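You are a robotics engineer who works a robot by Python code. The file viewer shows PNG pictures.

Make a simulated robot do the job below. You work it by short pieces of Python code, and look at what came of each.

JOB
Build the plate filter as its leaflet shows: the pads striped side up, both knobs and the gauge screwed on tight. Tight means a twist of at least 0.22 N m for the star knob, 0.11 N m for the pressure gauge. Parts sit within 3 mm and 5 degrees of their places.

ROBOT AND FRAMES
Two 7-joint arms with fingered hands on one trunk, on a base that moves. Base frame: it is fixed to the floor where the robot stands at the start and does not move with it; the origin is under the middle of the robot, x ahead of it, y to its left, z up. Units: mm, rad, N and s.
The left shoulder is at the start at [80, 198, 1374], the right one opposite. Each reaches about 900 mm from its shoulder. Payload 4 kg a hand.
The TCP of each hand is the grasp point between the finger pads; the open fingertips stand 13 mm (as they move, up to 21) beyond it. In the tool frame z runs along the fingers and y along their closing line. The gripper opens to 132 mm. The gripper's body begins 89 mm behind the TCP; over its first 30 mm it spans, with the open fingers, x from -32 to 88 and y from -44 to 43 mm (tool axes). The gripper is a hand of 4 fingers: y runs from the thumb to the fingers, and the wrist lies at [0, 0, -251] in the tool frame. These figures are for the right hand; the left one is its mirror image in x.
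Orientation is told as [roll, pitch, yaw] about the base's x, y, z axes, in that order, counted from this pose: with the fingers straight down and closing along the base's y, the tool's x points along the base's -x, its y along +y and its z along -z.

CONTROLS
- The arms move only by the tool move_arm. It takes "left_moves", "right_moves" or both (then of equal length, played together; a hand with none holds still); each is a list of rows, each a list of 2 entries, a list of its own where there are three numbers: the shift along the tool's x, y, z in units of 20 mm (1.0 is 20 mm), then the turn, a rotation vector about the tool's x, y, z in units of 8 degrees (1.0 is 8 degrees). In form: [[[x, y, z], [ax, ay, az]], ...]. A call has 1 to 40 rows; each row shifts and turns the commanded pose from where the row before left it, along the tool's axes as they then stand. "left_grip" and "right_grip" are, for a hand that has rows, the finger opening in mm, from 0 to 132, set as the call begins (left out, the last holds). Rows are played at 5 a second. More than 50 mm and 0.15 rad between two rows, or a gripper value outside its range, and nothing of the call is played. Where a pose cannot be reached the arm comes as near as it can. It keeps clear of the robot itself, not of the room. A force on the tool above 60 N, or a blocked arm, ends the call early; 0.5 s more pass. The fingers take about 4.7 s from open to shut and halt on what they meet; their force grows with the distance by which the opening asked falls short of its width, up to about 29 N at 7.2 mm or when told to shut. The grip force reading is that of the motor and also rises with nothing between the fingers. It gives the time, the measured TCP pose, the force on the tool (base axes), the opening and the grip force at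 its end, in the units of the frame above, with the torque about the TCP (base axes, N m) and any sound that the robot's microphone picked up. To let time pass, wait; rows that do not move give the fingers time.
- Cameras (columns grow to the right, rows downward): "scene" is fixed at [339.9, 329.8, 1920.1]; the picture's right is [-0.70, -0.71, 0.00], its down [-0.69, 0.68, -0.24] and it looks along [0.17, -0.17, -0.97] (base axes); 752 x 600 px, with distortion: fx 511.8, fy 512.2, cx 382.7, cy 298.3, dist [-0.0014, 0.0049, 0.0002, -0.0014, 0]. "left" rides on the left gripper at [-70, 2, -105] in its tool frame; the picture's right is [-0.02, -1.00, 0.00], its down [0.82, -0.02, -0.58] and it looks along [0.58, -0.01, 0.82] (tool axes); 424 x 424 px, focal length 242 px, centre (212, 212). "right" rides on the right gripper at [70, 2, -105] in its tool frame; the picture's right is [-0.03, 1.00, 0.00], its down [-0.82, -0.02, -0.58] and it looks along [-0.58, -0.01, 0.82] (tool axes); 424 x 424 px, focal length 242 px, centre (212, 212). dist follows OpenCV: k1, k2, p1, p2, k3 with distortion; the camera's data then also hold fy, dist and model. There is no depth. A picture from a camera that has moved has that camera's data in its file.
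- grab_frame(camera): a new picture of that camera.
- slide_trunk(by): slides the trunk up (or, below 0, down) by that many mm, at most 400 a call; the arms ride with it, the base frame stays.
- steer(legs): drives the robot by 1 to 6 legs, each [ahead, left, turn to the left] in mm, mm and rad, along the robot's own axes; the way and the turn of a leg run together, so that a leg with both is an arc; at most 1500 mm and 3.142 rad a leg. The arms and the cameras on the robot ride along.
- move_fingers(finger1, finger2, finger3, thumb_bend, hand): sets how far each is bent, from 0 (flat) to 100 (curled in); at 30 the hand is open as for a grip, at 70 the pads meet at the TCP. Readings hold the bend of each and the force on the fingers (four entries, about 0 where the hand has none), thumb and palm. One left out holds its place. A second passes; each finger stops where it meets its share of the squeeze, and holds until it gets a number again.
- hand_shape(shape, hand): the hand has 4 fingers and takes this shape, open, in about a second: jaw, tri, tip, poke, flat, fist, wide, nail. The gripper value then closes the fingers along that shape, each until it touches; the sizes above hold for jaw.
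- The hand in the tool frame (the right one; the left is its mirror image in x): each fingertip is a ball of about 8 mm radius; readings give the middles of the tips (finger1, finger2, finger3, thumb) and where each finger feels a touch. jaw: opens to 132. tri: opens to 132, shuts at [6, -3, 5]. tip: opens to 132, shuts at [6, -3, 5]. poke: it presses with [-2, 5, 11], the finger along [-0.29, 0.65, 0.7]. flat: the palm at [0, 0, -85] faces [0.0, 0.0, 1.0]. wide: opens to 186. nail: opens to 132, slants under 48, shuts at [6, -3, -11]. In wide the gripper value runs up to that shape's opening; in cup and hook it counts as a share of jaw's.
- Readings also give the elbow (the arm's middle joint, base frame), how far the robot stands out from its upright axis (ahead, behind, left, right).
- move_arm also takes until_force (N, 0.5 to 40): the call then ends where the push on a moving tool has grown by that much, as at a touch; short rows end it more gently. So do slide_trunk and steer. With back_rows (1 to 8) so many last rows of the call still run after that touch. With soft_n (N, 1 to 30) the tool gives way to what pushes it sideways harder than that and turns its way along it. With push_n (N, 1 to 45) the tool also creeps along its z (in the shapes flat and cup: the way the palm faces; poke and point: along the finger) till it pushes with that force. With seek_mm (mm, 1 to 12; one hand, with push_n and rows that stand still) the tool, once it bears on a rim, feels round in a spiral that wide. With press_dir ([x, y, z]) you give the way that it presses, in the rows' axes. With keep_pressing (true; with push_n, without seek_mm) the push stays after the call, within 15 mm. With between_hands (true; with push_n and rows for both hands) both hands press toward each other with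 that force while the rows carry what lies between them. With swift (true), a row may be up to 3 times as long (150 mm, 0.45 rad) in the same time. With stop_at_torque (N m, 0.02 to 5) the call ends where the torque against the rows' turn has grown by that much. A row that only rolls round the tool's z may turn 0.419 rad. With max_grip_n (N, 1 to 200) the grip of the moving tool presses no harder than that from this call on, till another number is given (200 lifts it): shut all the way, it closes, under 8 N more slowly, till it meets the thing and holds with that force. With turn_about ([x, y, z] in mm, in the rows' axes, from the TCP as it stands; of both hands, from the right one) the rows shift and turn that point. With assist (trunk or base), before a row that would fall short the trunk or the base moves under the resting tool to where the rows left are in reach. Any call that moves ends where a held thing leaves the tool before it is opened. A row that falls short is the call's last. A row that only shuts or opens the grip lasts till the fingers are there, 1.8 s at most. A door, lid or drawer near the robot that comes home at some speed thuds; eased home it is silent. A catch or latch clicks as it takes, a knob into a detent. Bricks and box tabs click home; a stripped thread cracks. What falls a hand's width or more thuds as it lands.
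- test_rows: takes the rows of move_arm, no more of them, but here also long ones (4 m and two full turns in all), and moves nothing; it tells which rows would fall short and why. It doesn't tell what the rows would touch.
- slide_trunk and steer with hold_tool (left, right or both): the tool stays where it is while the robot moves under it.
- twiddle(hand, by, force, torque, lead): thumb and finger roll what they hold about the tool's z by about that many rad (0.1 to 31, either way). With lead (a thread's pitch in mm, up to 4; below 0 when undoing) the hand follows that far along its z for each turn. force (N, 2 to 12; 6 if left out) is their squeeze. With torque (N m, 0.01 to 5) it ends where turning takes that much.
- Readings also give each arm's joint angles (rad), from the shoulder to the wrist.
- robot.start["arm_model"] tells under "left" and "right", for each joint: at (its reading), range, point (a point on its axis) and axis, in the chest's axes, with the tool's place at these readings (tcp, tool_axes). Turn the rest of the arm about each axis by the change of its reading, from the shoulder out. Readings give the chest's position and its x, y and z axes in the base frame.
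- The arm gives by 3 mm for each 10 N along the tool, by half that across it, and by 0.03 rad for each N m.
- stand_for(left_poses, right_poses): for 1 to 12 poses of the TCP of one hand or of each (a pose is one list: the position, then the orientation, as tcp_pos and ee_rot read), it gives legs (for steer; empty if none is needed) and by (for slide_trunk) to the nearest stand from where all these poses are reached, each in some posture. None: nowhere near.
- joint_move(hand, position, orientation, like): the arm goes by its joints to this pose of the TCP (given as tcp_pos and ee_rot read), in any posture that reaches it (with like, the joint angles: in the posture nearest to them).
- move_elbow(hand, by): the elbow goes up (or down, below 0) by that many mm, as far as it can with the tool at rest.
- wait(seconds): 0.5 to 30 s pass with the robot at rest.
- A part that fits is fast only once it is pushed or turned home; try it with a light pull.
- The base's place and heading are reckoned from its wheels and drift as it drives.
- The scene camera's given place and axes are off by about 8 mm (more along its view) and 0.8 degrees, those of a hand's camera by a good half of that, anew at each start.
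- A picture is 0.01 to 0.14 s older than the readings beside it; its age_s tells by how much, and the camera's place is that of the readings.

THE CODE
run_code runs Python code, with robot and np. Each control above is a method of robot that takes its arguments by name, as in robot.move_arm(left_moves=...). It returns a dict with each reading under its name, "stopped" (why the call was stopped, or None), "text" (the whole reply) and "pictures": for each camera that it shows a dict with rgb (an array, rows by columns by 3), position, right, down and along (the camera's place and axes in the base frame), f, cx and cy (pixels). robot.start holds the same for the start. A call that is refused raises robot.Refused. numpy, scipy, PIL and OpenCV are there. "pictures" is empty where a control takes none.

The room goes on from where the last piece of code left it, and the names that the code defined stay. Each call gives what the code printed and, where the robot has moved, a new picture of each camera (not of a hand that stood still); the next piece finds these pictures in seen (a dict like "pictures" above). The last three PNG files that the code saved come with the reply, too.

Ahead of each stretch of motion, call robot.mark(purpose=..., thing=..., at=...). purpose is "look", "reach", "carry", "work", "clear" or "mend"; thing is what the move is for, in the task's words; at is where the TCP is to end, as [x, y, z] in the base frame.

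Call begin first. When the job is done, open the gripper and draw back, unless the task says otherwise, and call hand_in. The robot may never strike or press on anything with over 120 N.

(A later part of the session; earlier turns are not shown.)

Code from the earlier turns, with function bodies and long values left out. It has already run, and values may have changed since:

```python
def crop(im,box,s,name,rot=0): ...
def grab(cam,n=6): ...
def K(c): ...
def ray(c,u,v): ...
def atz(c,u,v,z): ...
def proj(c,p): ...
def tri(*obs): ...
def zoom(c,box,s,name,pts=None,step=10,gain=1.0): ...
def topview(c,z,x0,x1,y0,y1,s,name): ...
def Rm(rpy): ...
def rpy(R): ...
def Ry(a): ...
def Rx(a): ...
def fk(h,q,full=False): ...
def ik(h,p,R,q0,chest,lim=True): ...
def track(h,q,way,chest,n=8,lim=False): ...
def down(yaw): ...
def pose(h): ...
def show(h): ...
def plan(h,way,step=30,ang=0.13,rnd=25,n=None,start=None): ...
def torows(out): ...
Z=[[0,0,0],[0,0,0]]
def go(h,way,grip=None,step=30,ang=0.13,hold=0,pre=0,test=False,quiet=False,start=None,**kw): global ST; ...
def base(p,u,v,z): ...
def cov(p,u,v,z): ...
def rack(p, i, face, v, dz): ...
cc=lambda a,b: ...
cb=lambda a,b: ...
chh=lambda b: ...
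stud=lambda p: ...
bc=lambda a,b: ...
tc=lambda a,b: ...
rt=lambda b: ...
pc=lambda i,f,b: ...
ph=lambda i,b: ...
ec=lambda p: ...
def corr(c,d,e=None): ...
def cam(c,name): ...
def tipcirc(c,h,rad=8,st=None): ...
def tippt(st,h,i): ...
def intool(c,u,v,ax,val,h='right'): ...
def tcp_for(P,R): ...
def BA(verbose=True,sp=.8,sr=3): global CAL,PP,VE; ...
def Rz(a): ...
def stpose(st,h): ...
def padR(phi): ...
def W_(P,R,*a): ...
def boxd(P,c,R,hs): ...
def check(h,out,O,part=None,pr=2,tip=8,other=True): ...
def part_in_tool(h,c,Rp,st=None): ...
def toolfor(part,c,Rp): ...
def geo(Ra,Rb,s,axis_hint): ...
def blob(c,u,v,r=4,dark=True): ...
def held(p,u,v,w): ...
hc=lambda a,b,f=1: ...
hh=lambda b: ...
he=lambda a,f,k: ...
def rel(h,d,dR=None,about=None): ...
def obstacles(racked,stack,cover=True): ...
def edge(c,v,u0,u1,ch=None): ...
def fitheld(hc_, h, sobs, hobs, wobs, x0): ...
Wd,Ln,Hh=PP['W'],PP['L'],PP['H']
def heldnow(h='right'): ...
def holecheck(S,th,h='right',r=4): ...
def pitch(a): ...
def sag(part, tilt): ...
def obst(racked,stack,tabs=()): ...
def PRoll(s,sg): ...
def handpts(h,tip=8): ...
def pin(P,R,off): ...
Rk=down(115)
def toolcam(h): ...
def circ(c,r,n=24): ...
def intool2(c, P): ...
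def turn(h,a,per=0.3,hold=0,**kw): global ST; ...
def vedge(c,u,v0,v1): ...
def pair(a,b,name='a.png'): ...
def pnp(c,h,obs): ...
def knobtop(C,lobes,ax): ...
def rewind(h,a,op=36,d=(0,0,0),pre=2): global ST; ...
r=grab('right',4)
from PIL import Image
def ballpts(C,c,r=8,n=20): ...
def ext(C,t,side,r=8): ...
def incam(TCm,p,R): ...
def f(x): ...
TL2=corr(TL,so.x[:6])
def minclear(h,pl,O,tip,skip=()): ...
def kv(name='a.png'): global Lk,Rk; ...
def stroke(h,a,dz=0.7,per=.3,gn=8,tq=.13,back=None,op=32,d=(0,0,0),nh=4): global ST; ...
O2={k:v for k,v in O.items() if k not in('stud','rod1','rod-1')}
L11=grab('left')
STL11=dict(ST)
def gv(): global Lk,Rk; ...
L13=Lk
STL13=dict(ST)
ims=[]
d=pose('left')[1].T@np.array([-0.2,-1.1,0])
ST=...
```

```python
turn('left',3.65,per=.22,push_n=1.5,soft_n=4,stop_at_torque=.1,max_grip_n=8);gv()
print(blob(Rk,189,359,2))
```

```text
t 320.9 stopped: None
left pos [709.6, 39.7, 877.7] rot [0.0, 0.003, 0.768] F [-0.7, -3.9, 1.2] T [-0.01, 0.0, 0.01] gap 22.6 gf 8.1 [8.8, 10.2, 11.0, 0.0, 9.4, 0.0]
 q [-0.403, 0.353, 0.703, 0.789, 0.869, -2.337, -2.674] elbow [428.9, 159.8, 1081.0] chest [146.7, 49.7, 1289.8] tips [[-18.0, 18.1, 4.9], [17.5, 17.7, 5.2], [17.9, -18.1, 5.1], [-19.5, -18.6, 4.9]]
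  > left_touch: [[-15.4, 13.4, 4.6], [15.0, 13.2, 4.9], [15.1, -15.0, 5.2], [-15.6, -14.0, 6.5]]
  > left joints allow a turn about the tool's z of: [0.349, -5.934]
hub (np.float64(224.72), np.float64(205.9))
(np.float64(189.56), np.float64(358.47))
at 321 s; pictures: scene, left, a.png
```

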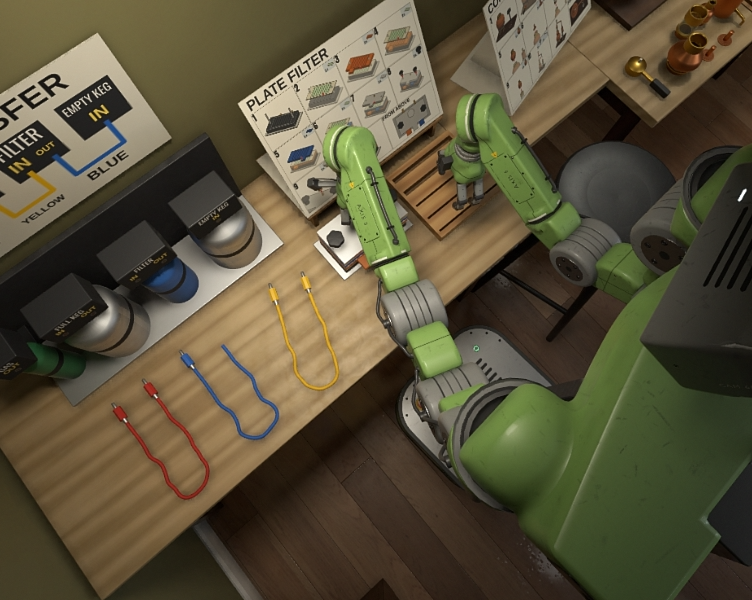

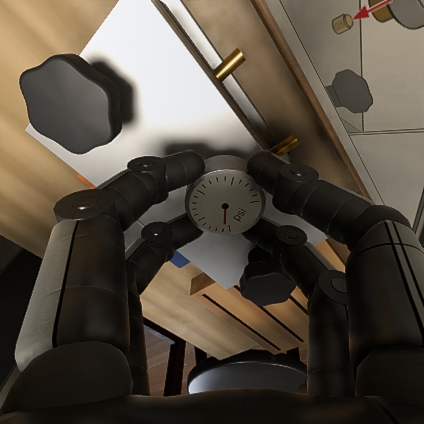

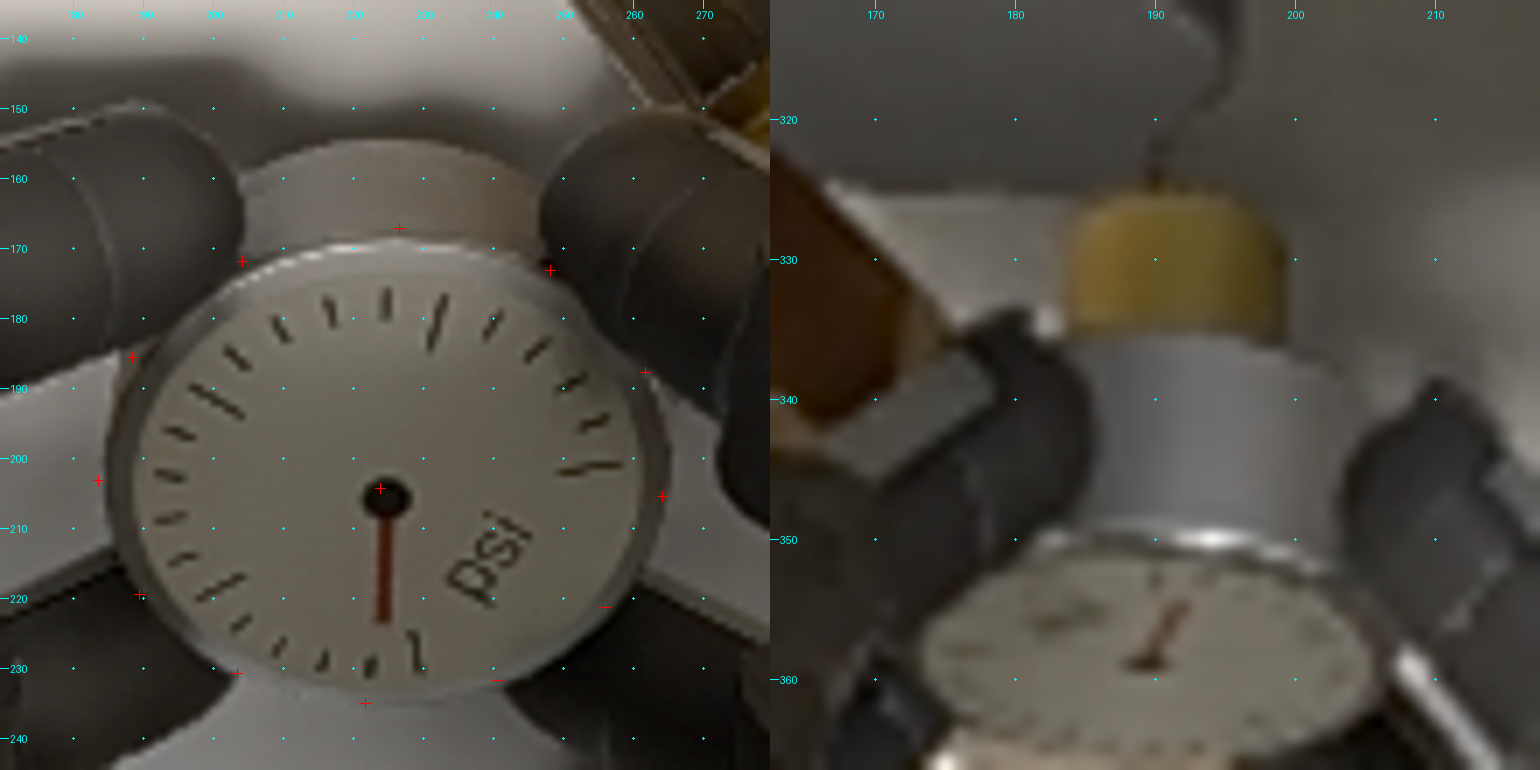

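```python
ok=stroke('left',5.2,back=5.25,dz=0.9,per=.24,gn=8,tq=.1,op=36,d=(0,-.6,0));gv();print(blob(Rk,189.5,357.5,2))
```

```text
back 325.1 None [710.4, 38.9, 875.2] 37.2 2.346
grip 326.9 24.2 [4.2, 4.3, 5.0, 0.0, 3.6, 0.1] [-0.3, 0.1, 0.1] [[-13.6, 15.8, 5.2], [14.8, 15.5, 5.4], [14.6, -15.7, 5.3], [-15.1, -13.4, 4.8]]
turn 332.2 None [710.2, 39.8, 874.9] [-0.002, -0.003, 0.823] F [-1.4, -1.3, 0.9] T [0.01, 0.03, -0.01] 23.3 [4.4, 5.8, 6.1, 0.1, 5.2, 0.0] []
hub (np.float64(224.18), np.float64(206.55))
(np.float64(189.19), np.float64(357.63))
at 332 s; pictures: scene, left, a.png
```

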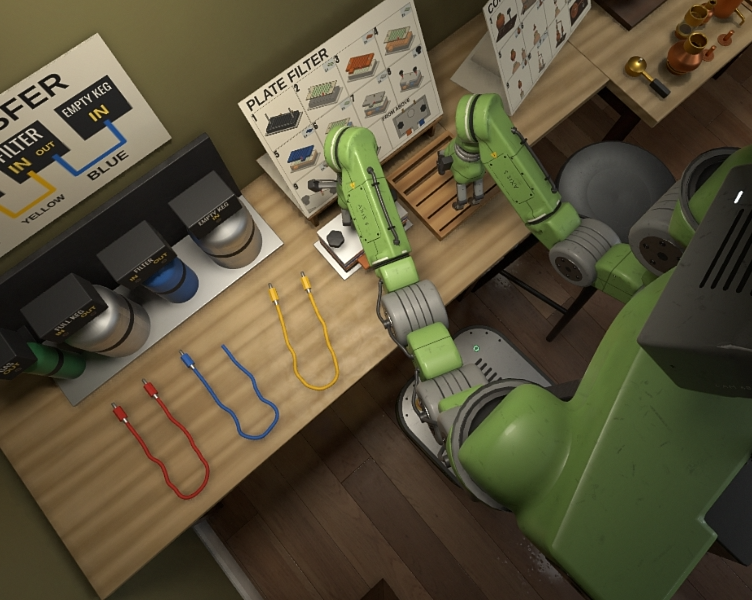

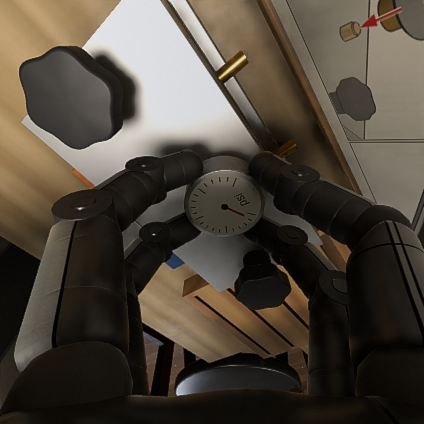

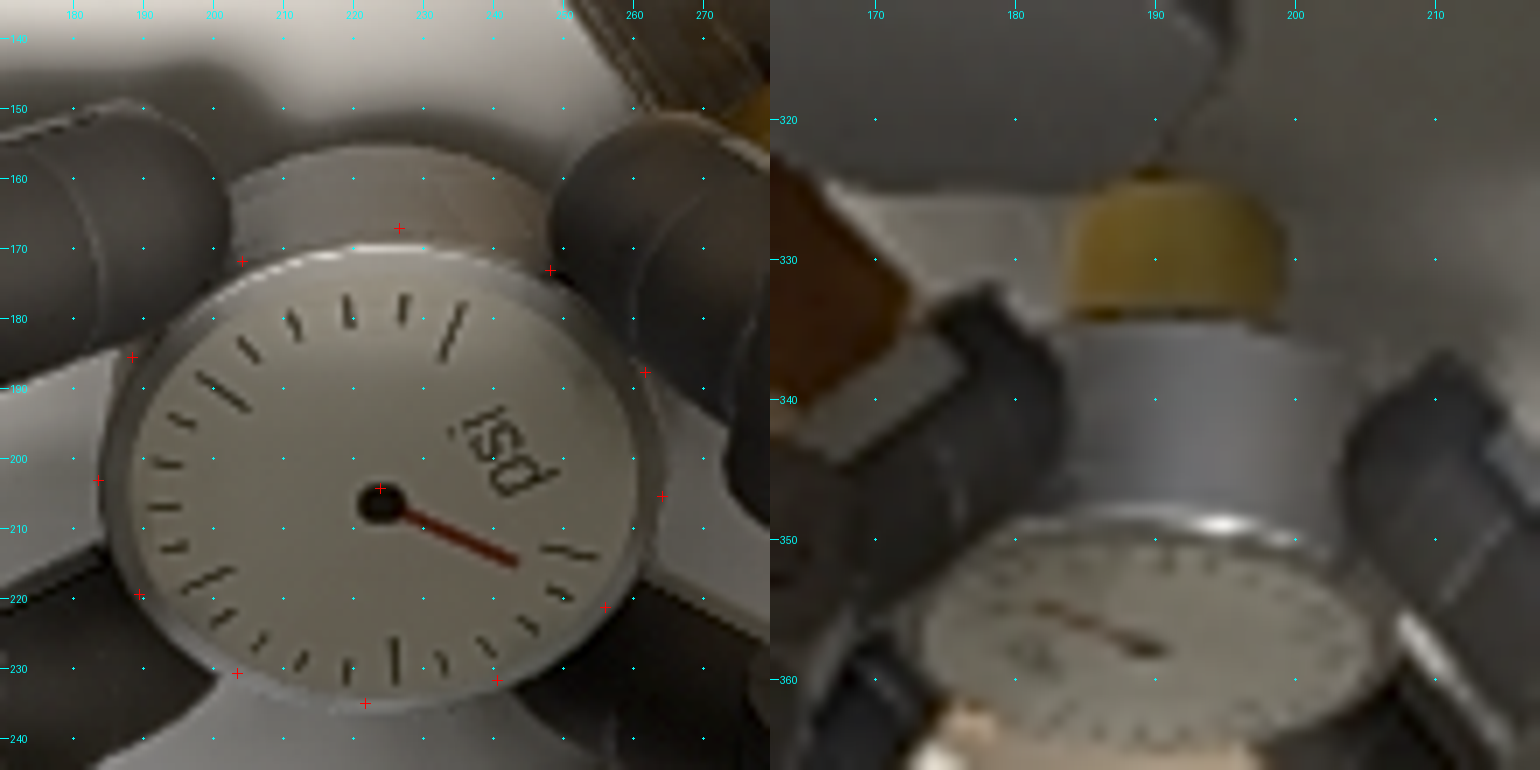

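```python
ok=stroke('left',5.2,back=5.2,dz=0.7,per=.22,gn=8,tq=.1,op=36);gv();print(blob(Rk,189.3,356.8,2))
```

```text
back 336.5 None [710.3, 39.5, 875.0] 35.8 2.342
grip 338.2 23.5 [4.9, 4.7, 5.7, 0.0, 4.3, 0.1] [0.5, -1.5, 0.9] [[-14.2, 15.3, 4.7], [14.7, 14.8, 5.1], [15.0, -16.2, 4.6], [-15.0, -14.5, 5.2]]
turn 343.5 None [709.6, 39.4, 874.7] [0.0, 0.0, 0.824] F [1.1, -2.0, 0.8] T [-0.04, 0.0, 0.03] 22.6 [7.2, 7.5, 9.6, 0.0, 8.2, 0.1] []
hub (np.float64(224.3), np.float64(204.98))
(np.float64(189.58), np.float64(356.72))
at 343 s; pictures: scene, a.png
```

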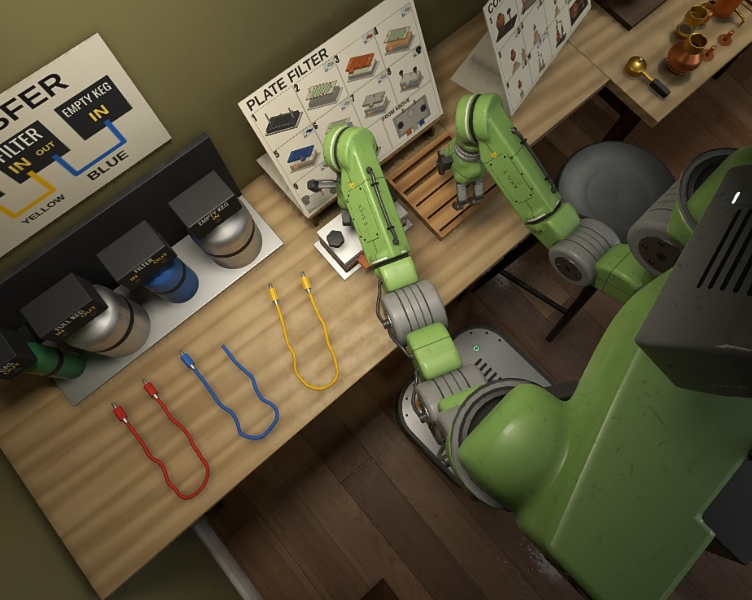

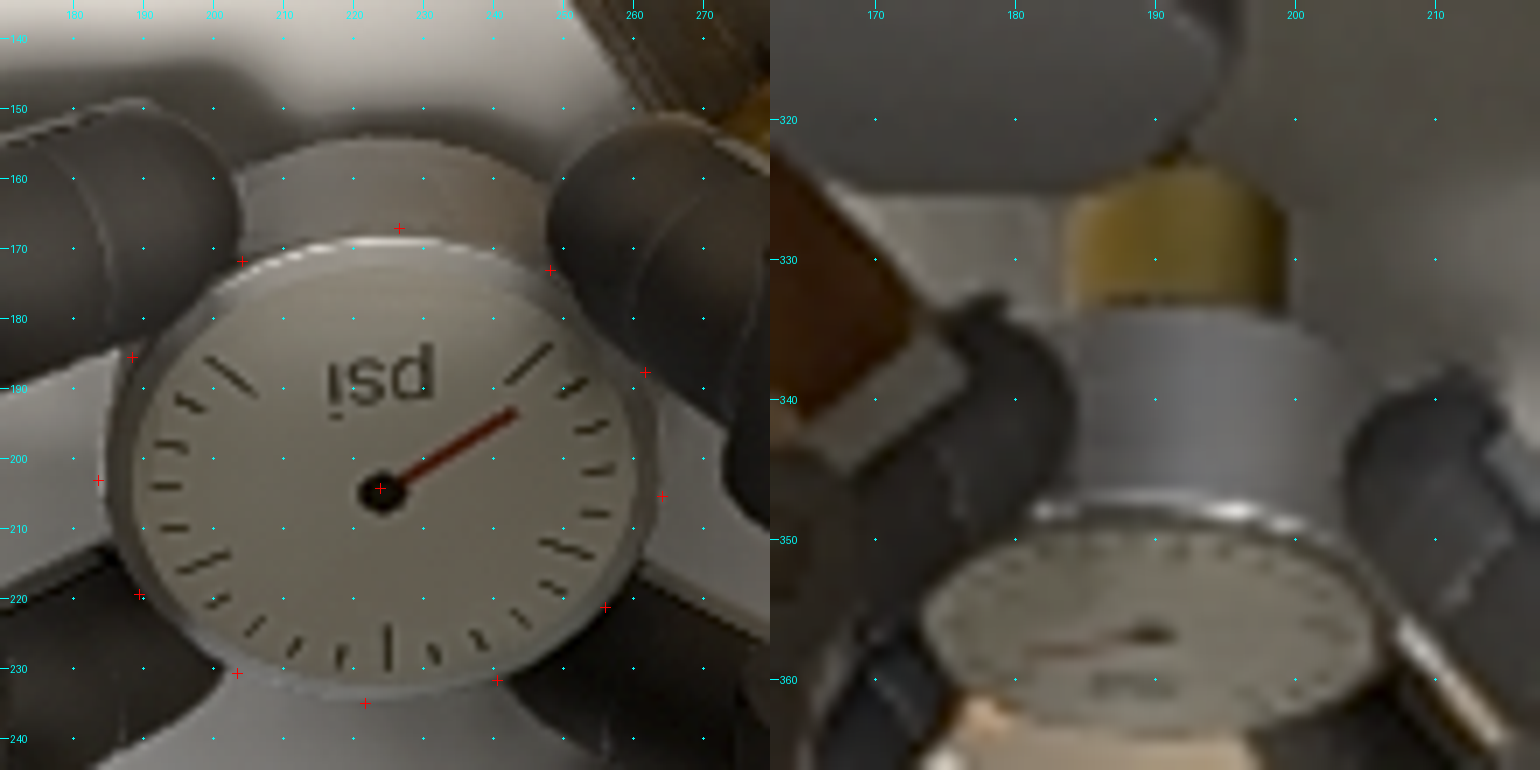

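```python
ok=stroke('left',5.2,back=5.2,dz=0.9,per=.15,gn=8,tq=.1,op=36,d=(0,-.3,-.7));show('left');gv();print(blob(Rk,189.4,356,2))
```

```text
back 347.8 None [710.7, 38.7, 875.1] 36.1 2.354
grip 350.0 24.8 [5.9, 5.4, 4.1, 0.0, 4.5, 0.0] [-0.6, 2.6, -0.2] [[-15.5, 14.9, 4.9], [14.3, 15.1, 4.8], [14.2, -14.9, 5.3], [-16.3, -15.3, 4.7]]
turn 355.4 stopped in row 25 (left hand): the torque grew by the amount asked; the commanded pose is now the measured one [711.3, 38.6, 873.4] [-0.003, -0.002, 2.555] F [0.7, 0.0, 0.1] T [-0.03, 0.02, -0.13] 23.5 [10.9, 8.3, 10.4, 0.0, 9.0, 0.0] []
t 355.4 stopped: stopped in row 25 (left hand): the torque grew by the amount asked; the commanded pose is now the measured one
left pos [711.3, 38.6, 873.4] rot [-0.003, -0.002, 2.555] F [0.7, 0.0, 0.1] T [-0.03, 0.02, -0.13] gap 23.5 gf 8.6 [10.9, 8.3, 10.4, 0.0, 9.0, 0.0]
 q [-0.41, 0.3, 0.956, 0.51, 0.775, -2.203, -0.969] elbow [427.4, 161.2, 1104.5] chest [147.6, 49.9, 1280.9] tips [[-18.7, 19.1, 5.0], [17.7, 17.4, 4.6], [17.5, -17.6, 4.7], [-19.1, -19.6, 5.2]]
  > left_touch: [[-14.3, 15.0, 5.3], [13.3, 14.1, 5.2], [14.9, -14.9, 4.6], [-16.3, -16.0, 5.2]]
  > left joints allow a turn about the tool's z of: [2.269, -4.014]
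  > stopped in row 25 (left hand): the torque grew by the amount asked; the commanded pose is now the measured one
hub (np.float64(224.98), np.float64(203.18))
(np.float64(189.43), np.float64(355.57))
at 355 s; pictures: scene, left, a.png
```

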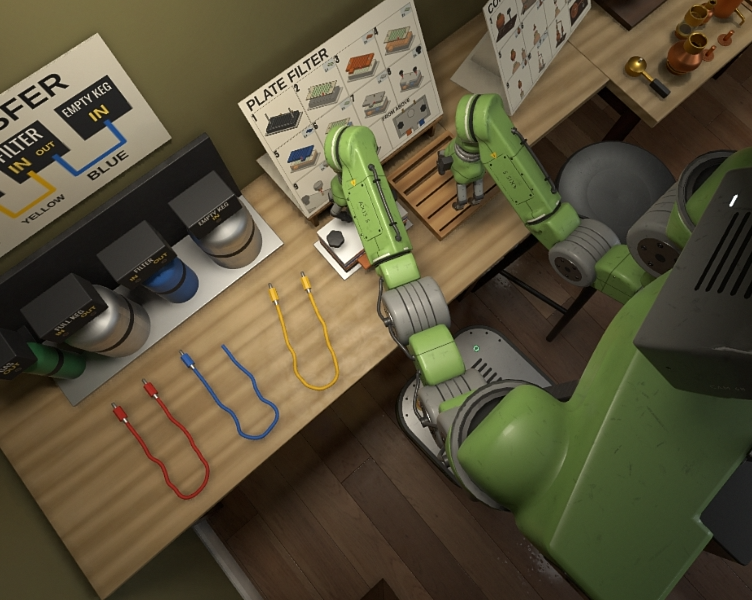

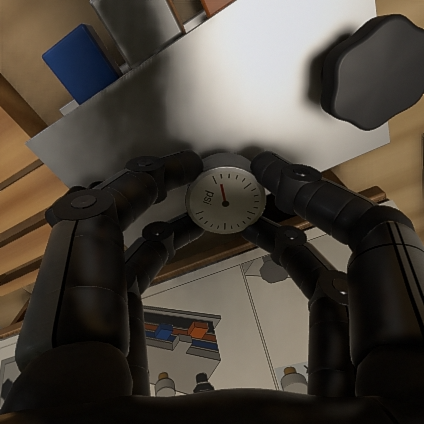

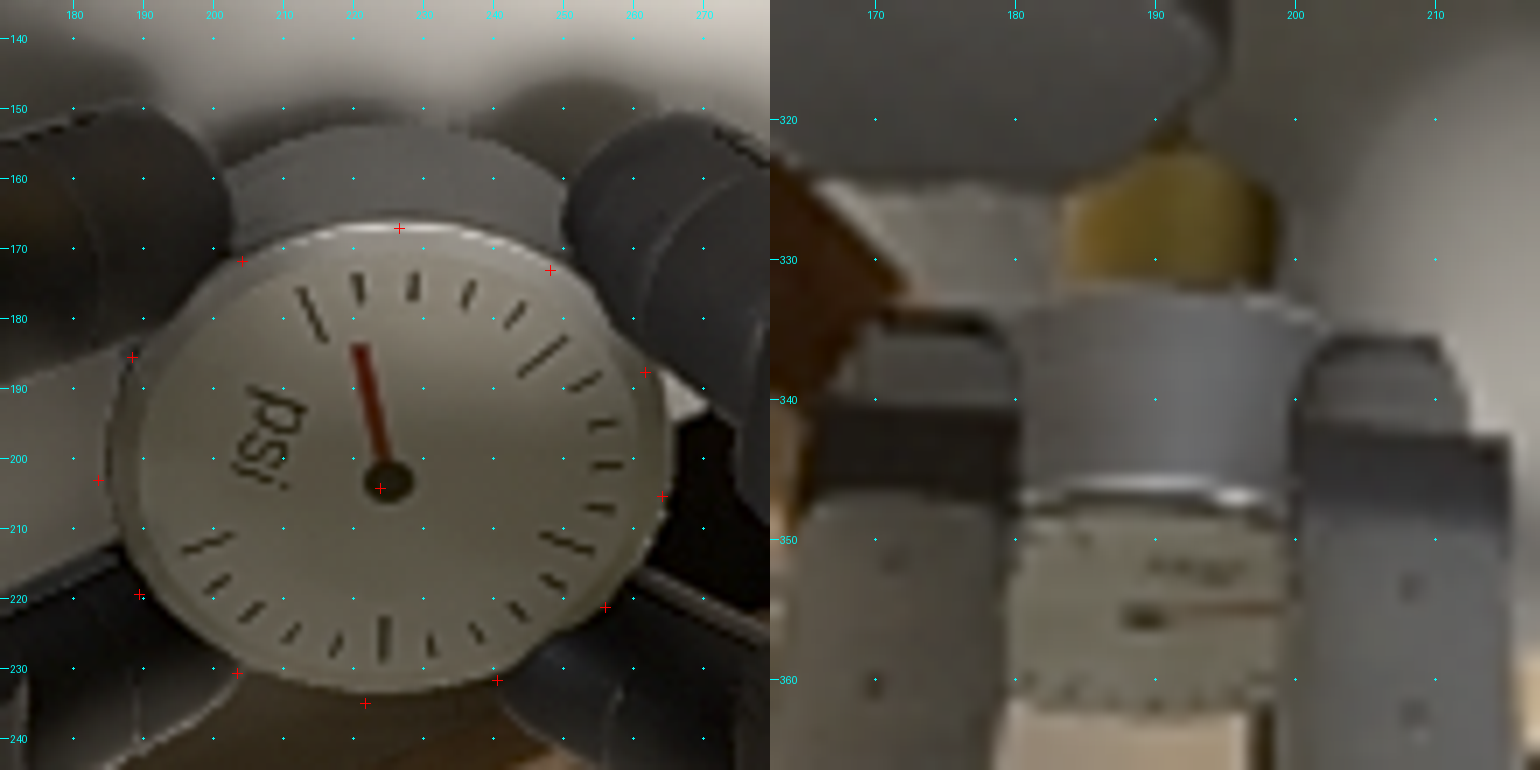

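```python
turn('left',0.09,per=.0225,stop_at_torque=.36,hold=2);gv()
```

```text
t 357.5 stopped: None
left pos [711.2, 38.7, 873.4] rot [-0.003, 0.0, 2.475] F [-1.3, -0.1, -0.1] T [-0.02, 0.04, 0.17] gap 23.4 gf 8.1 [7.9, 10.8, 6.2, 0.1, 10.8, 0.1]
 q [-0.408, 0.298, 0.949, 0.522, 0.78, -2.208, -1.047] elbow [426.7, 160.6, 1102.3] chest [147.5, 49.8, 1280.8] tips [[-18.7, 19.1, 5.0], [17.7, 17.4, 4.6], [17.5, -17.6, 4.7], [-19.3, -18.7, 5.6]]
  > left_mean force: [-1.12, -0.18, -0.19]
  > left_touch: [[-14.0, 16.0, 5.4], [15.2, 13.1, 4.9], [14.6, -15.0, 4.0], [-15.4, -15.2, 4.7]]
  > left joints allow a turn about the tool's z of: [2.094, -4.189]
hub (np.float64(224.79), np.float64(203.26))
at 358 s; pictures: scene, left, a.png
```

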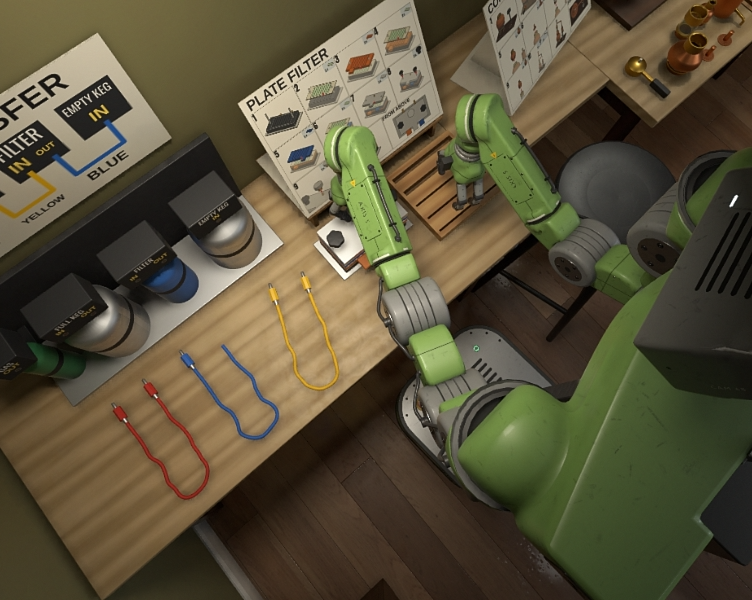

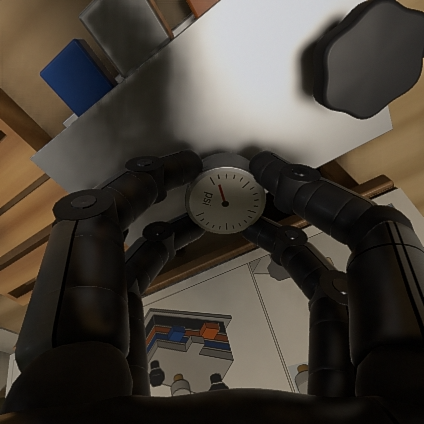

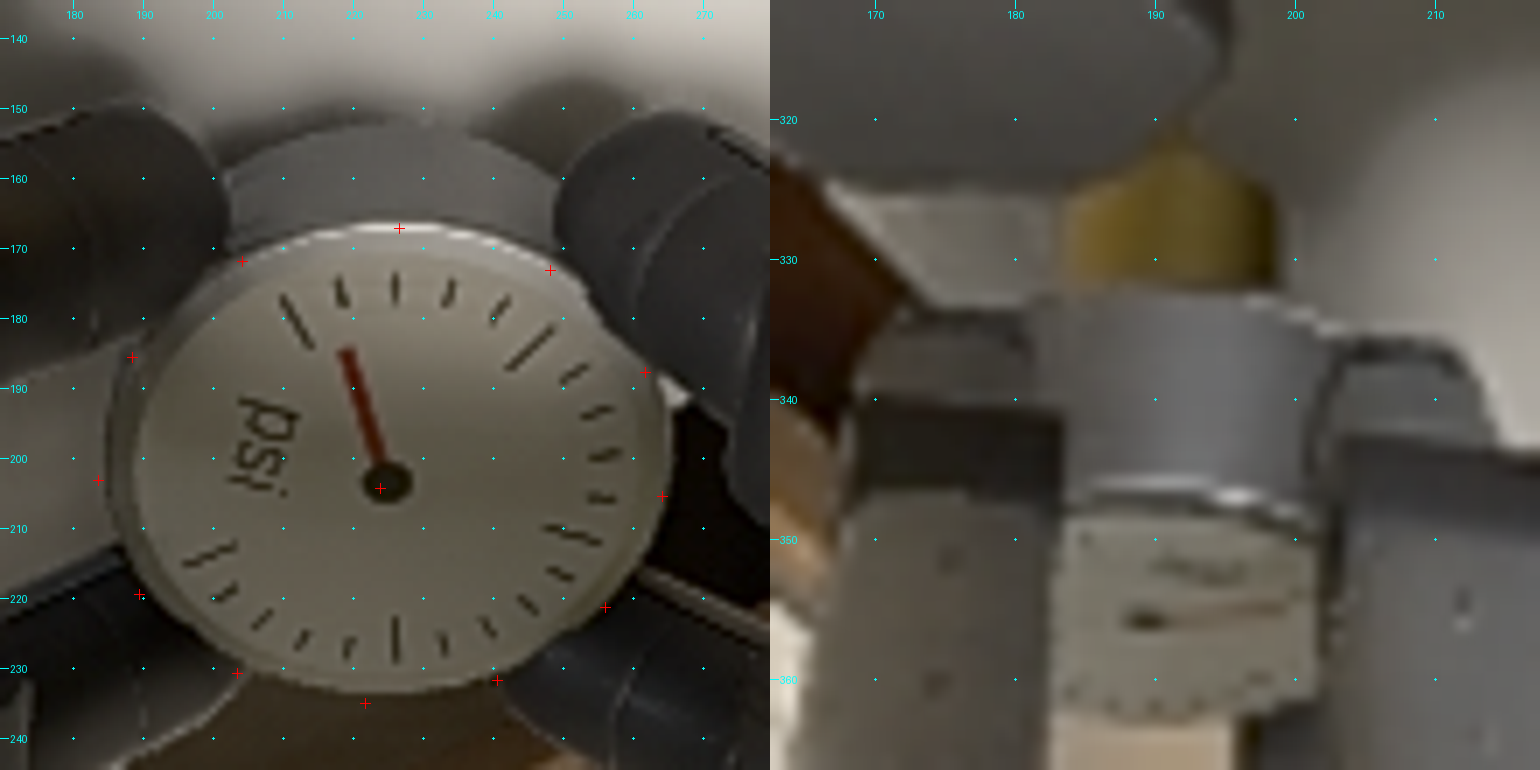

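```python
ST=robot.wait(seconds=0.5);print(ST['left_torque'])
assert ST['left_torque'][2]>0.125
p=pose('left')[0]
O3=dict(O2);O3['gauge']=(np.array([710.5,39,857]),np.eye(3),[21,21,16])
w=[(p+[0,0,36],None,15),([630,120,935],None)]
pl=plan('left',w);check('left',pl,O3,tip=31)
m=minclear('left',pl,O2,31);m2=minclear('left',pl[3:],O3,31)
t=robot.test_rows(left_moves=torows(pl))['text'];print(t)
```

```text
[-0.03, 0.0, 0.14]
0 [711.  39. 873.]  hand:gauge 4 [-0.41  0.31  0.93  0.52  0.77 -2.2  -1.05] 0.0
1 [711.  39. 887.]  hand:gauge 7 [-0.41  0.31  0.97  0.51  0.8  -2.24 -1.03] 0.0
2 [711.  39. 900.]  hand:gauge 17 [-0.41  0.31  1.01  0.49  0.82 -2.28 -1.  ] 0.0
3 [703.  47. 911.]  hand:gauge 25 [-0.4   0.25  1.09  0.5   0.86 -2.33 -0.98] 0.0
4 [686.  64. 917.]  hand:knobL 31 [-0.38  0.13  1.21  0.53  0.9  -2.39 -0.95] 0.0
5 [667.  83. 923.]  hand:knobL 37 [-0.36 -0.    1.33  0.58  0.95 -2.45 -0.93] 0.0
6 [649. 101. 929.]  hand:knobL 43 [-0.34 -0.13  1.44  0.62  0.99 -2.5  -0.91] 0.0
7 [630. 120. 935.]  hand:knobL 50 [-0.31 -0.27  1.55  0.67  1.02 -2.55 -0.91] 0.0
[('knobR', 7), ('knobL', 11), ('stack', 21), ('leaflet', 31)]
[('gauge', 25), ('knobL', 28), ('knobR', 35), ('leaflet', 56)]
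every row is in reach
left fingertips at the last pose, as now bent (base frame): [[604.0, 116.0, 930.0], [633.0, 96.0, 930.0], [655.0, 123.0, 932.0], [627.0, 147.0, 930.0]]
at 358 s; pictures: scene
```

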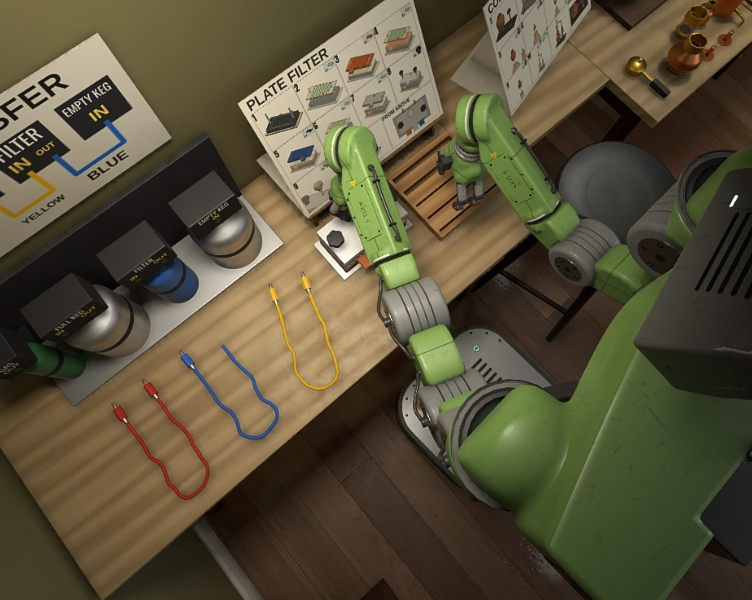

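```python
tq=[0.17,0.14]
for i in range(3):
    ST=robot.wait(seconds=0.5);tq.append(ST['left_torque'][2])
print(tq,np.mean(tq))
assert np.mean(tq)>0.145
w=[(p+[0,0,36],None,15),([640,120,930],None),([610,250,940],None)]
pl=plan('left',w);m2=minclear('left',pl[3:],O3,40)
t=robot.test_rows(left_moves=torows(pl))['text'];print(t)
assert m2>15 and t.startswith('every')
robot.mark(purpose='clear',thing='pressure gauge',at=[610,250,940])
go('left',w[:1],grip=44,pre=3,quiet=True);print(ST['stopped'],ST['left_wrist_force'])
go('left',w[1:],grip=70,hold=1)
Sf=grab('scene');Rf=grab('right');Lf=grab('left')
zoom(Sf,(300,170,430,290),8,'a.png',gain=1.3,step=1000)
zoom(r,(120,190,290,390),4.5,'b.png',gain=1.4,step=20);zoom(Rf,(120,190,290,390),4.5,'c.png',gain=1.4,step=20)
Image.fromarray(np.hstack([np.array(Image.open(n+'.png')) for n in 'bc'])).save('b.png')
zoom(Lf,(0,0,424,424),2.4,'c.png',gain=1.4,step=1000)
```

```text
[0.17, 0.14, 0.2, 0.17, 0.16] 0.168
[('knobL', 26), ('gauge', 27), ('knobR', 34), ('leaflet', 54)]
every row is in reach
left fingertips at the last pose, as now bent (base frame): [[584.0, 247.0, 935.0], [614.0, 226.0, 935.0], [636.0, 253.0, 936.0], [607.0, 277.0, 935.0]]
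None [0.5, 0.5, 0.4]
t 364.5 stopped: None
left pos [611.0, 249.8, 939.1] rot [-0.001, 0.002, 2.469] F [0.4, 0.3, 0.1] T [0.0, -0.01, 0.01] gap 68.9 gf 0.0 [0.1, 0.0, 0.0, 0.0, 0.0, 0.1]
 q [0.007, -0.487, 1.665, 0.81, 1.084, -2.621, -1.166] elbow [315.3, 248.5, 1100.6] chest [147.0, 50.4, 1280.8] tips [[-18.3, 42.8, 5.0], [18.2, 43.5, 5.5], [18.2, -42.5, 4.4], [-18.1, -43.9, 5.5]]
  > left joints allow a turn about the tool's z of: [1.92, -4.189]
at 364 s; pictures: scene, left, a.png, b.png, c.png
```

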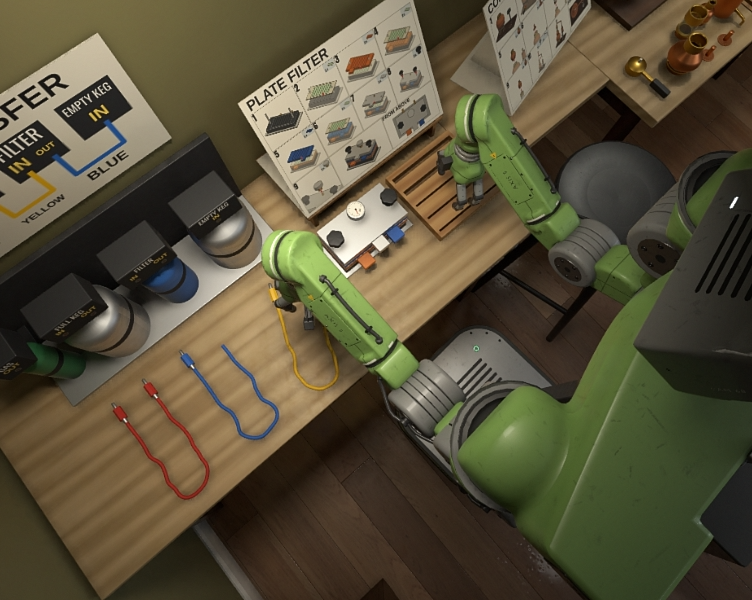

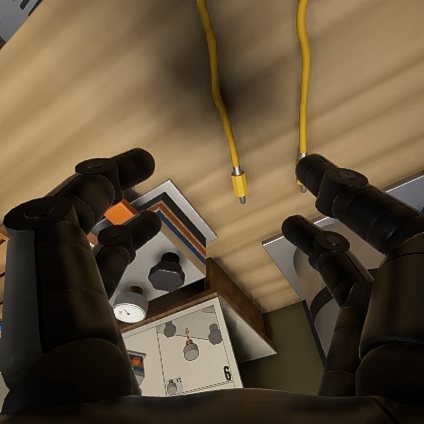

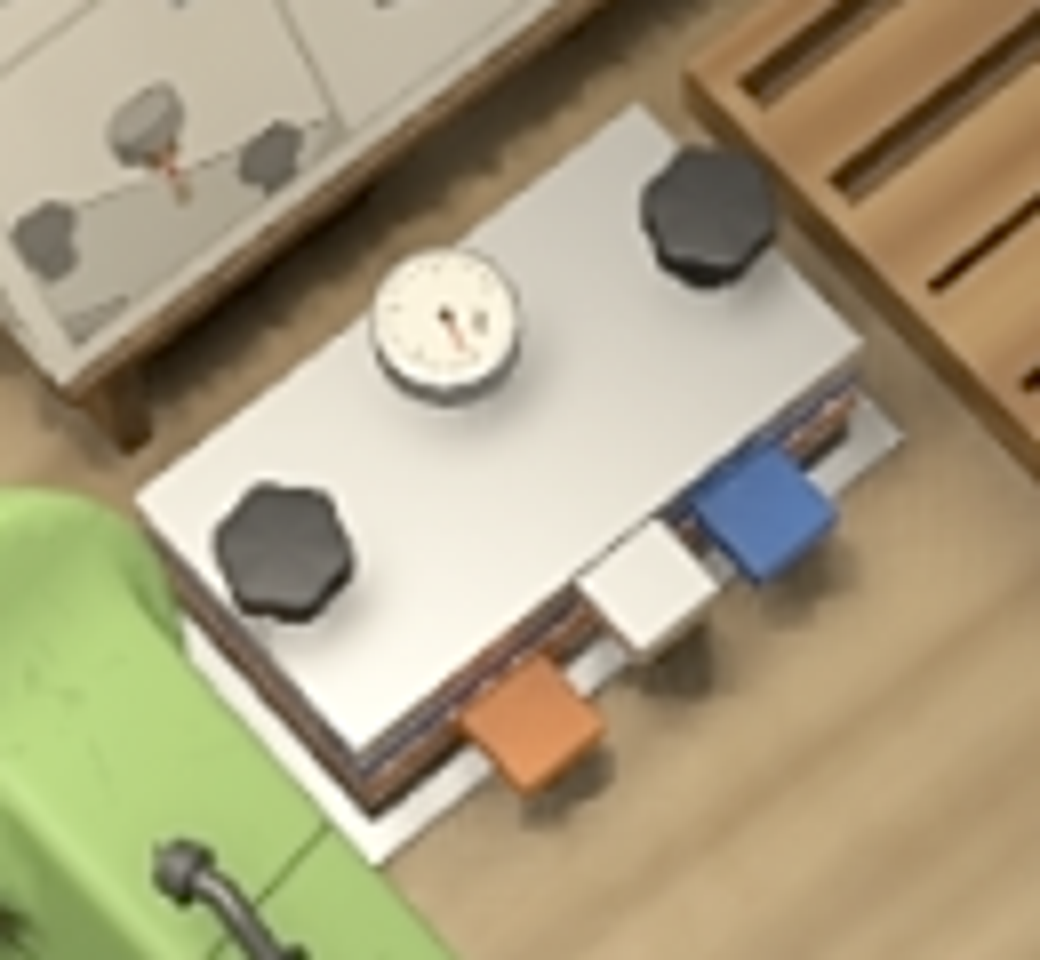

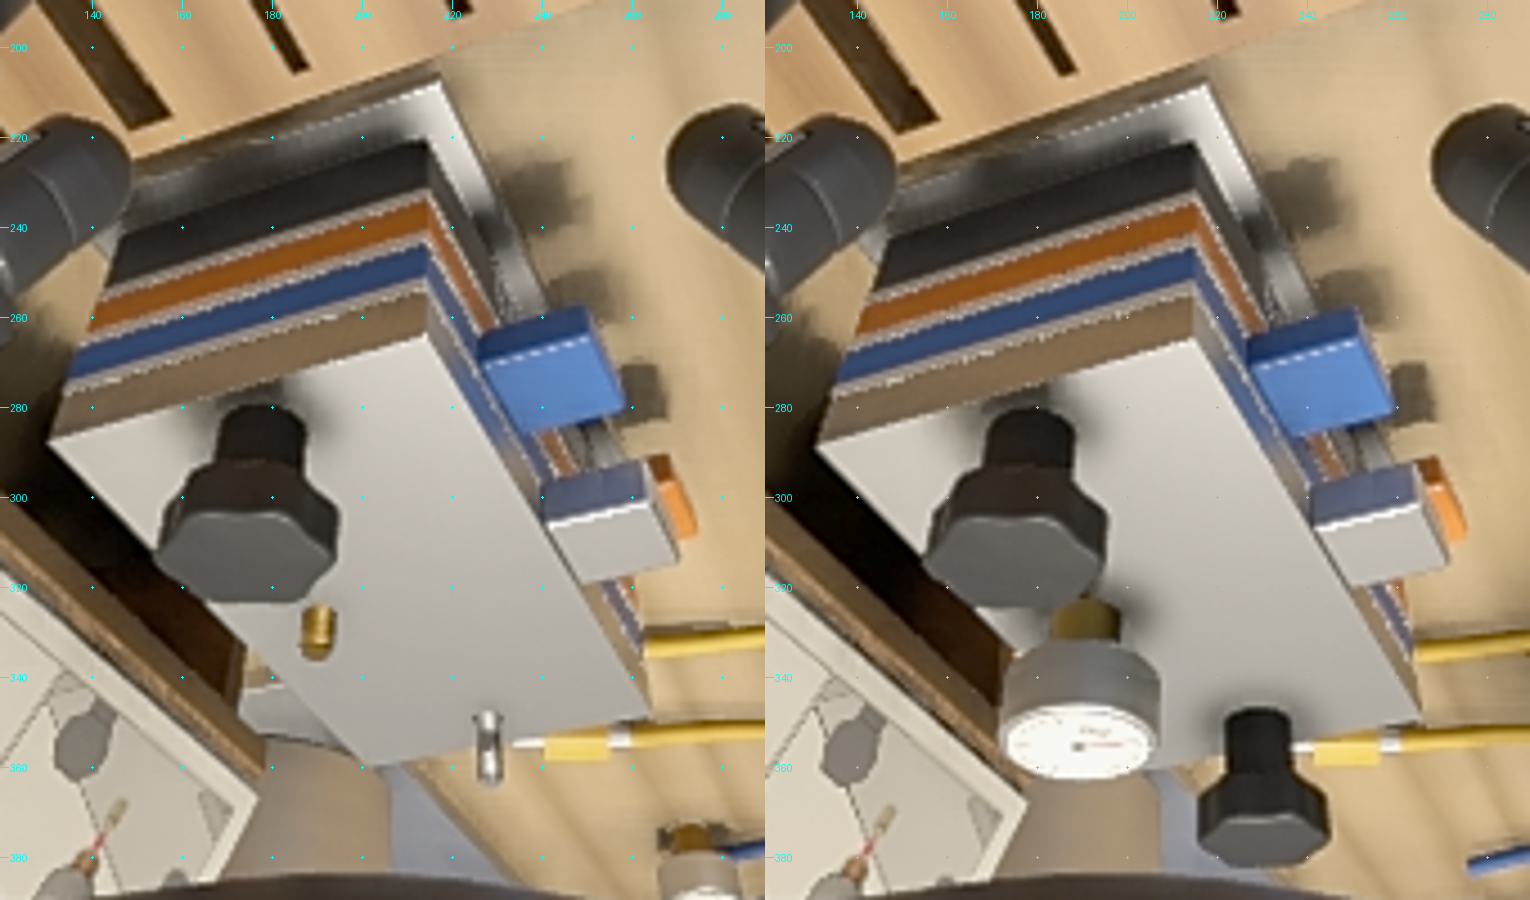

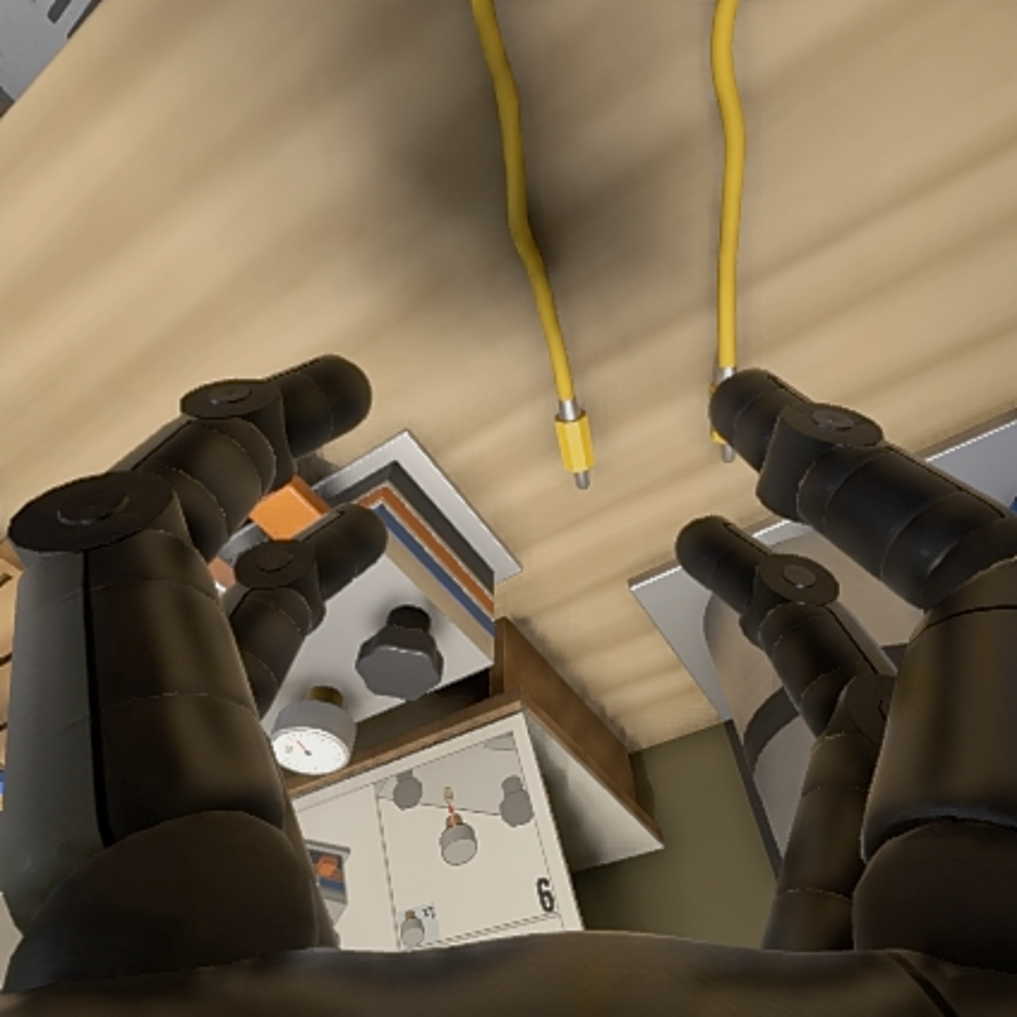

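Request:
hand_in()

```text
Handed in.
```

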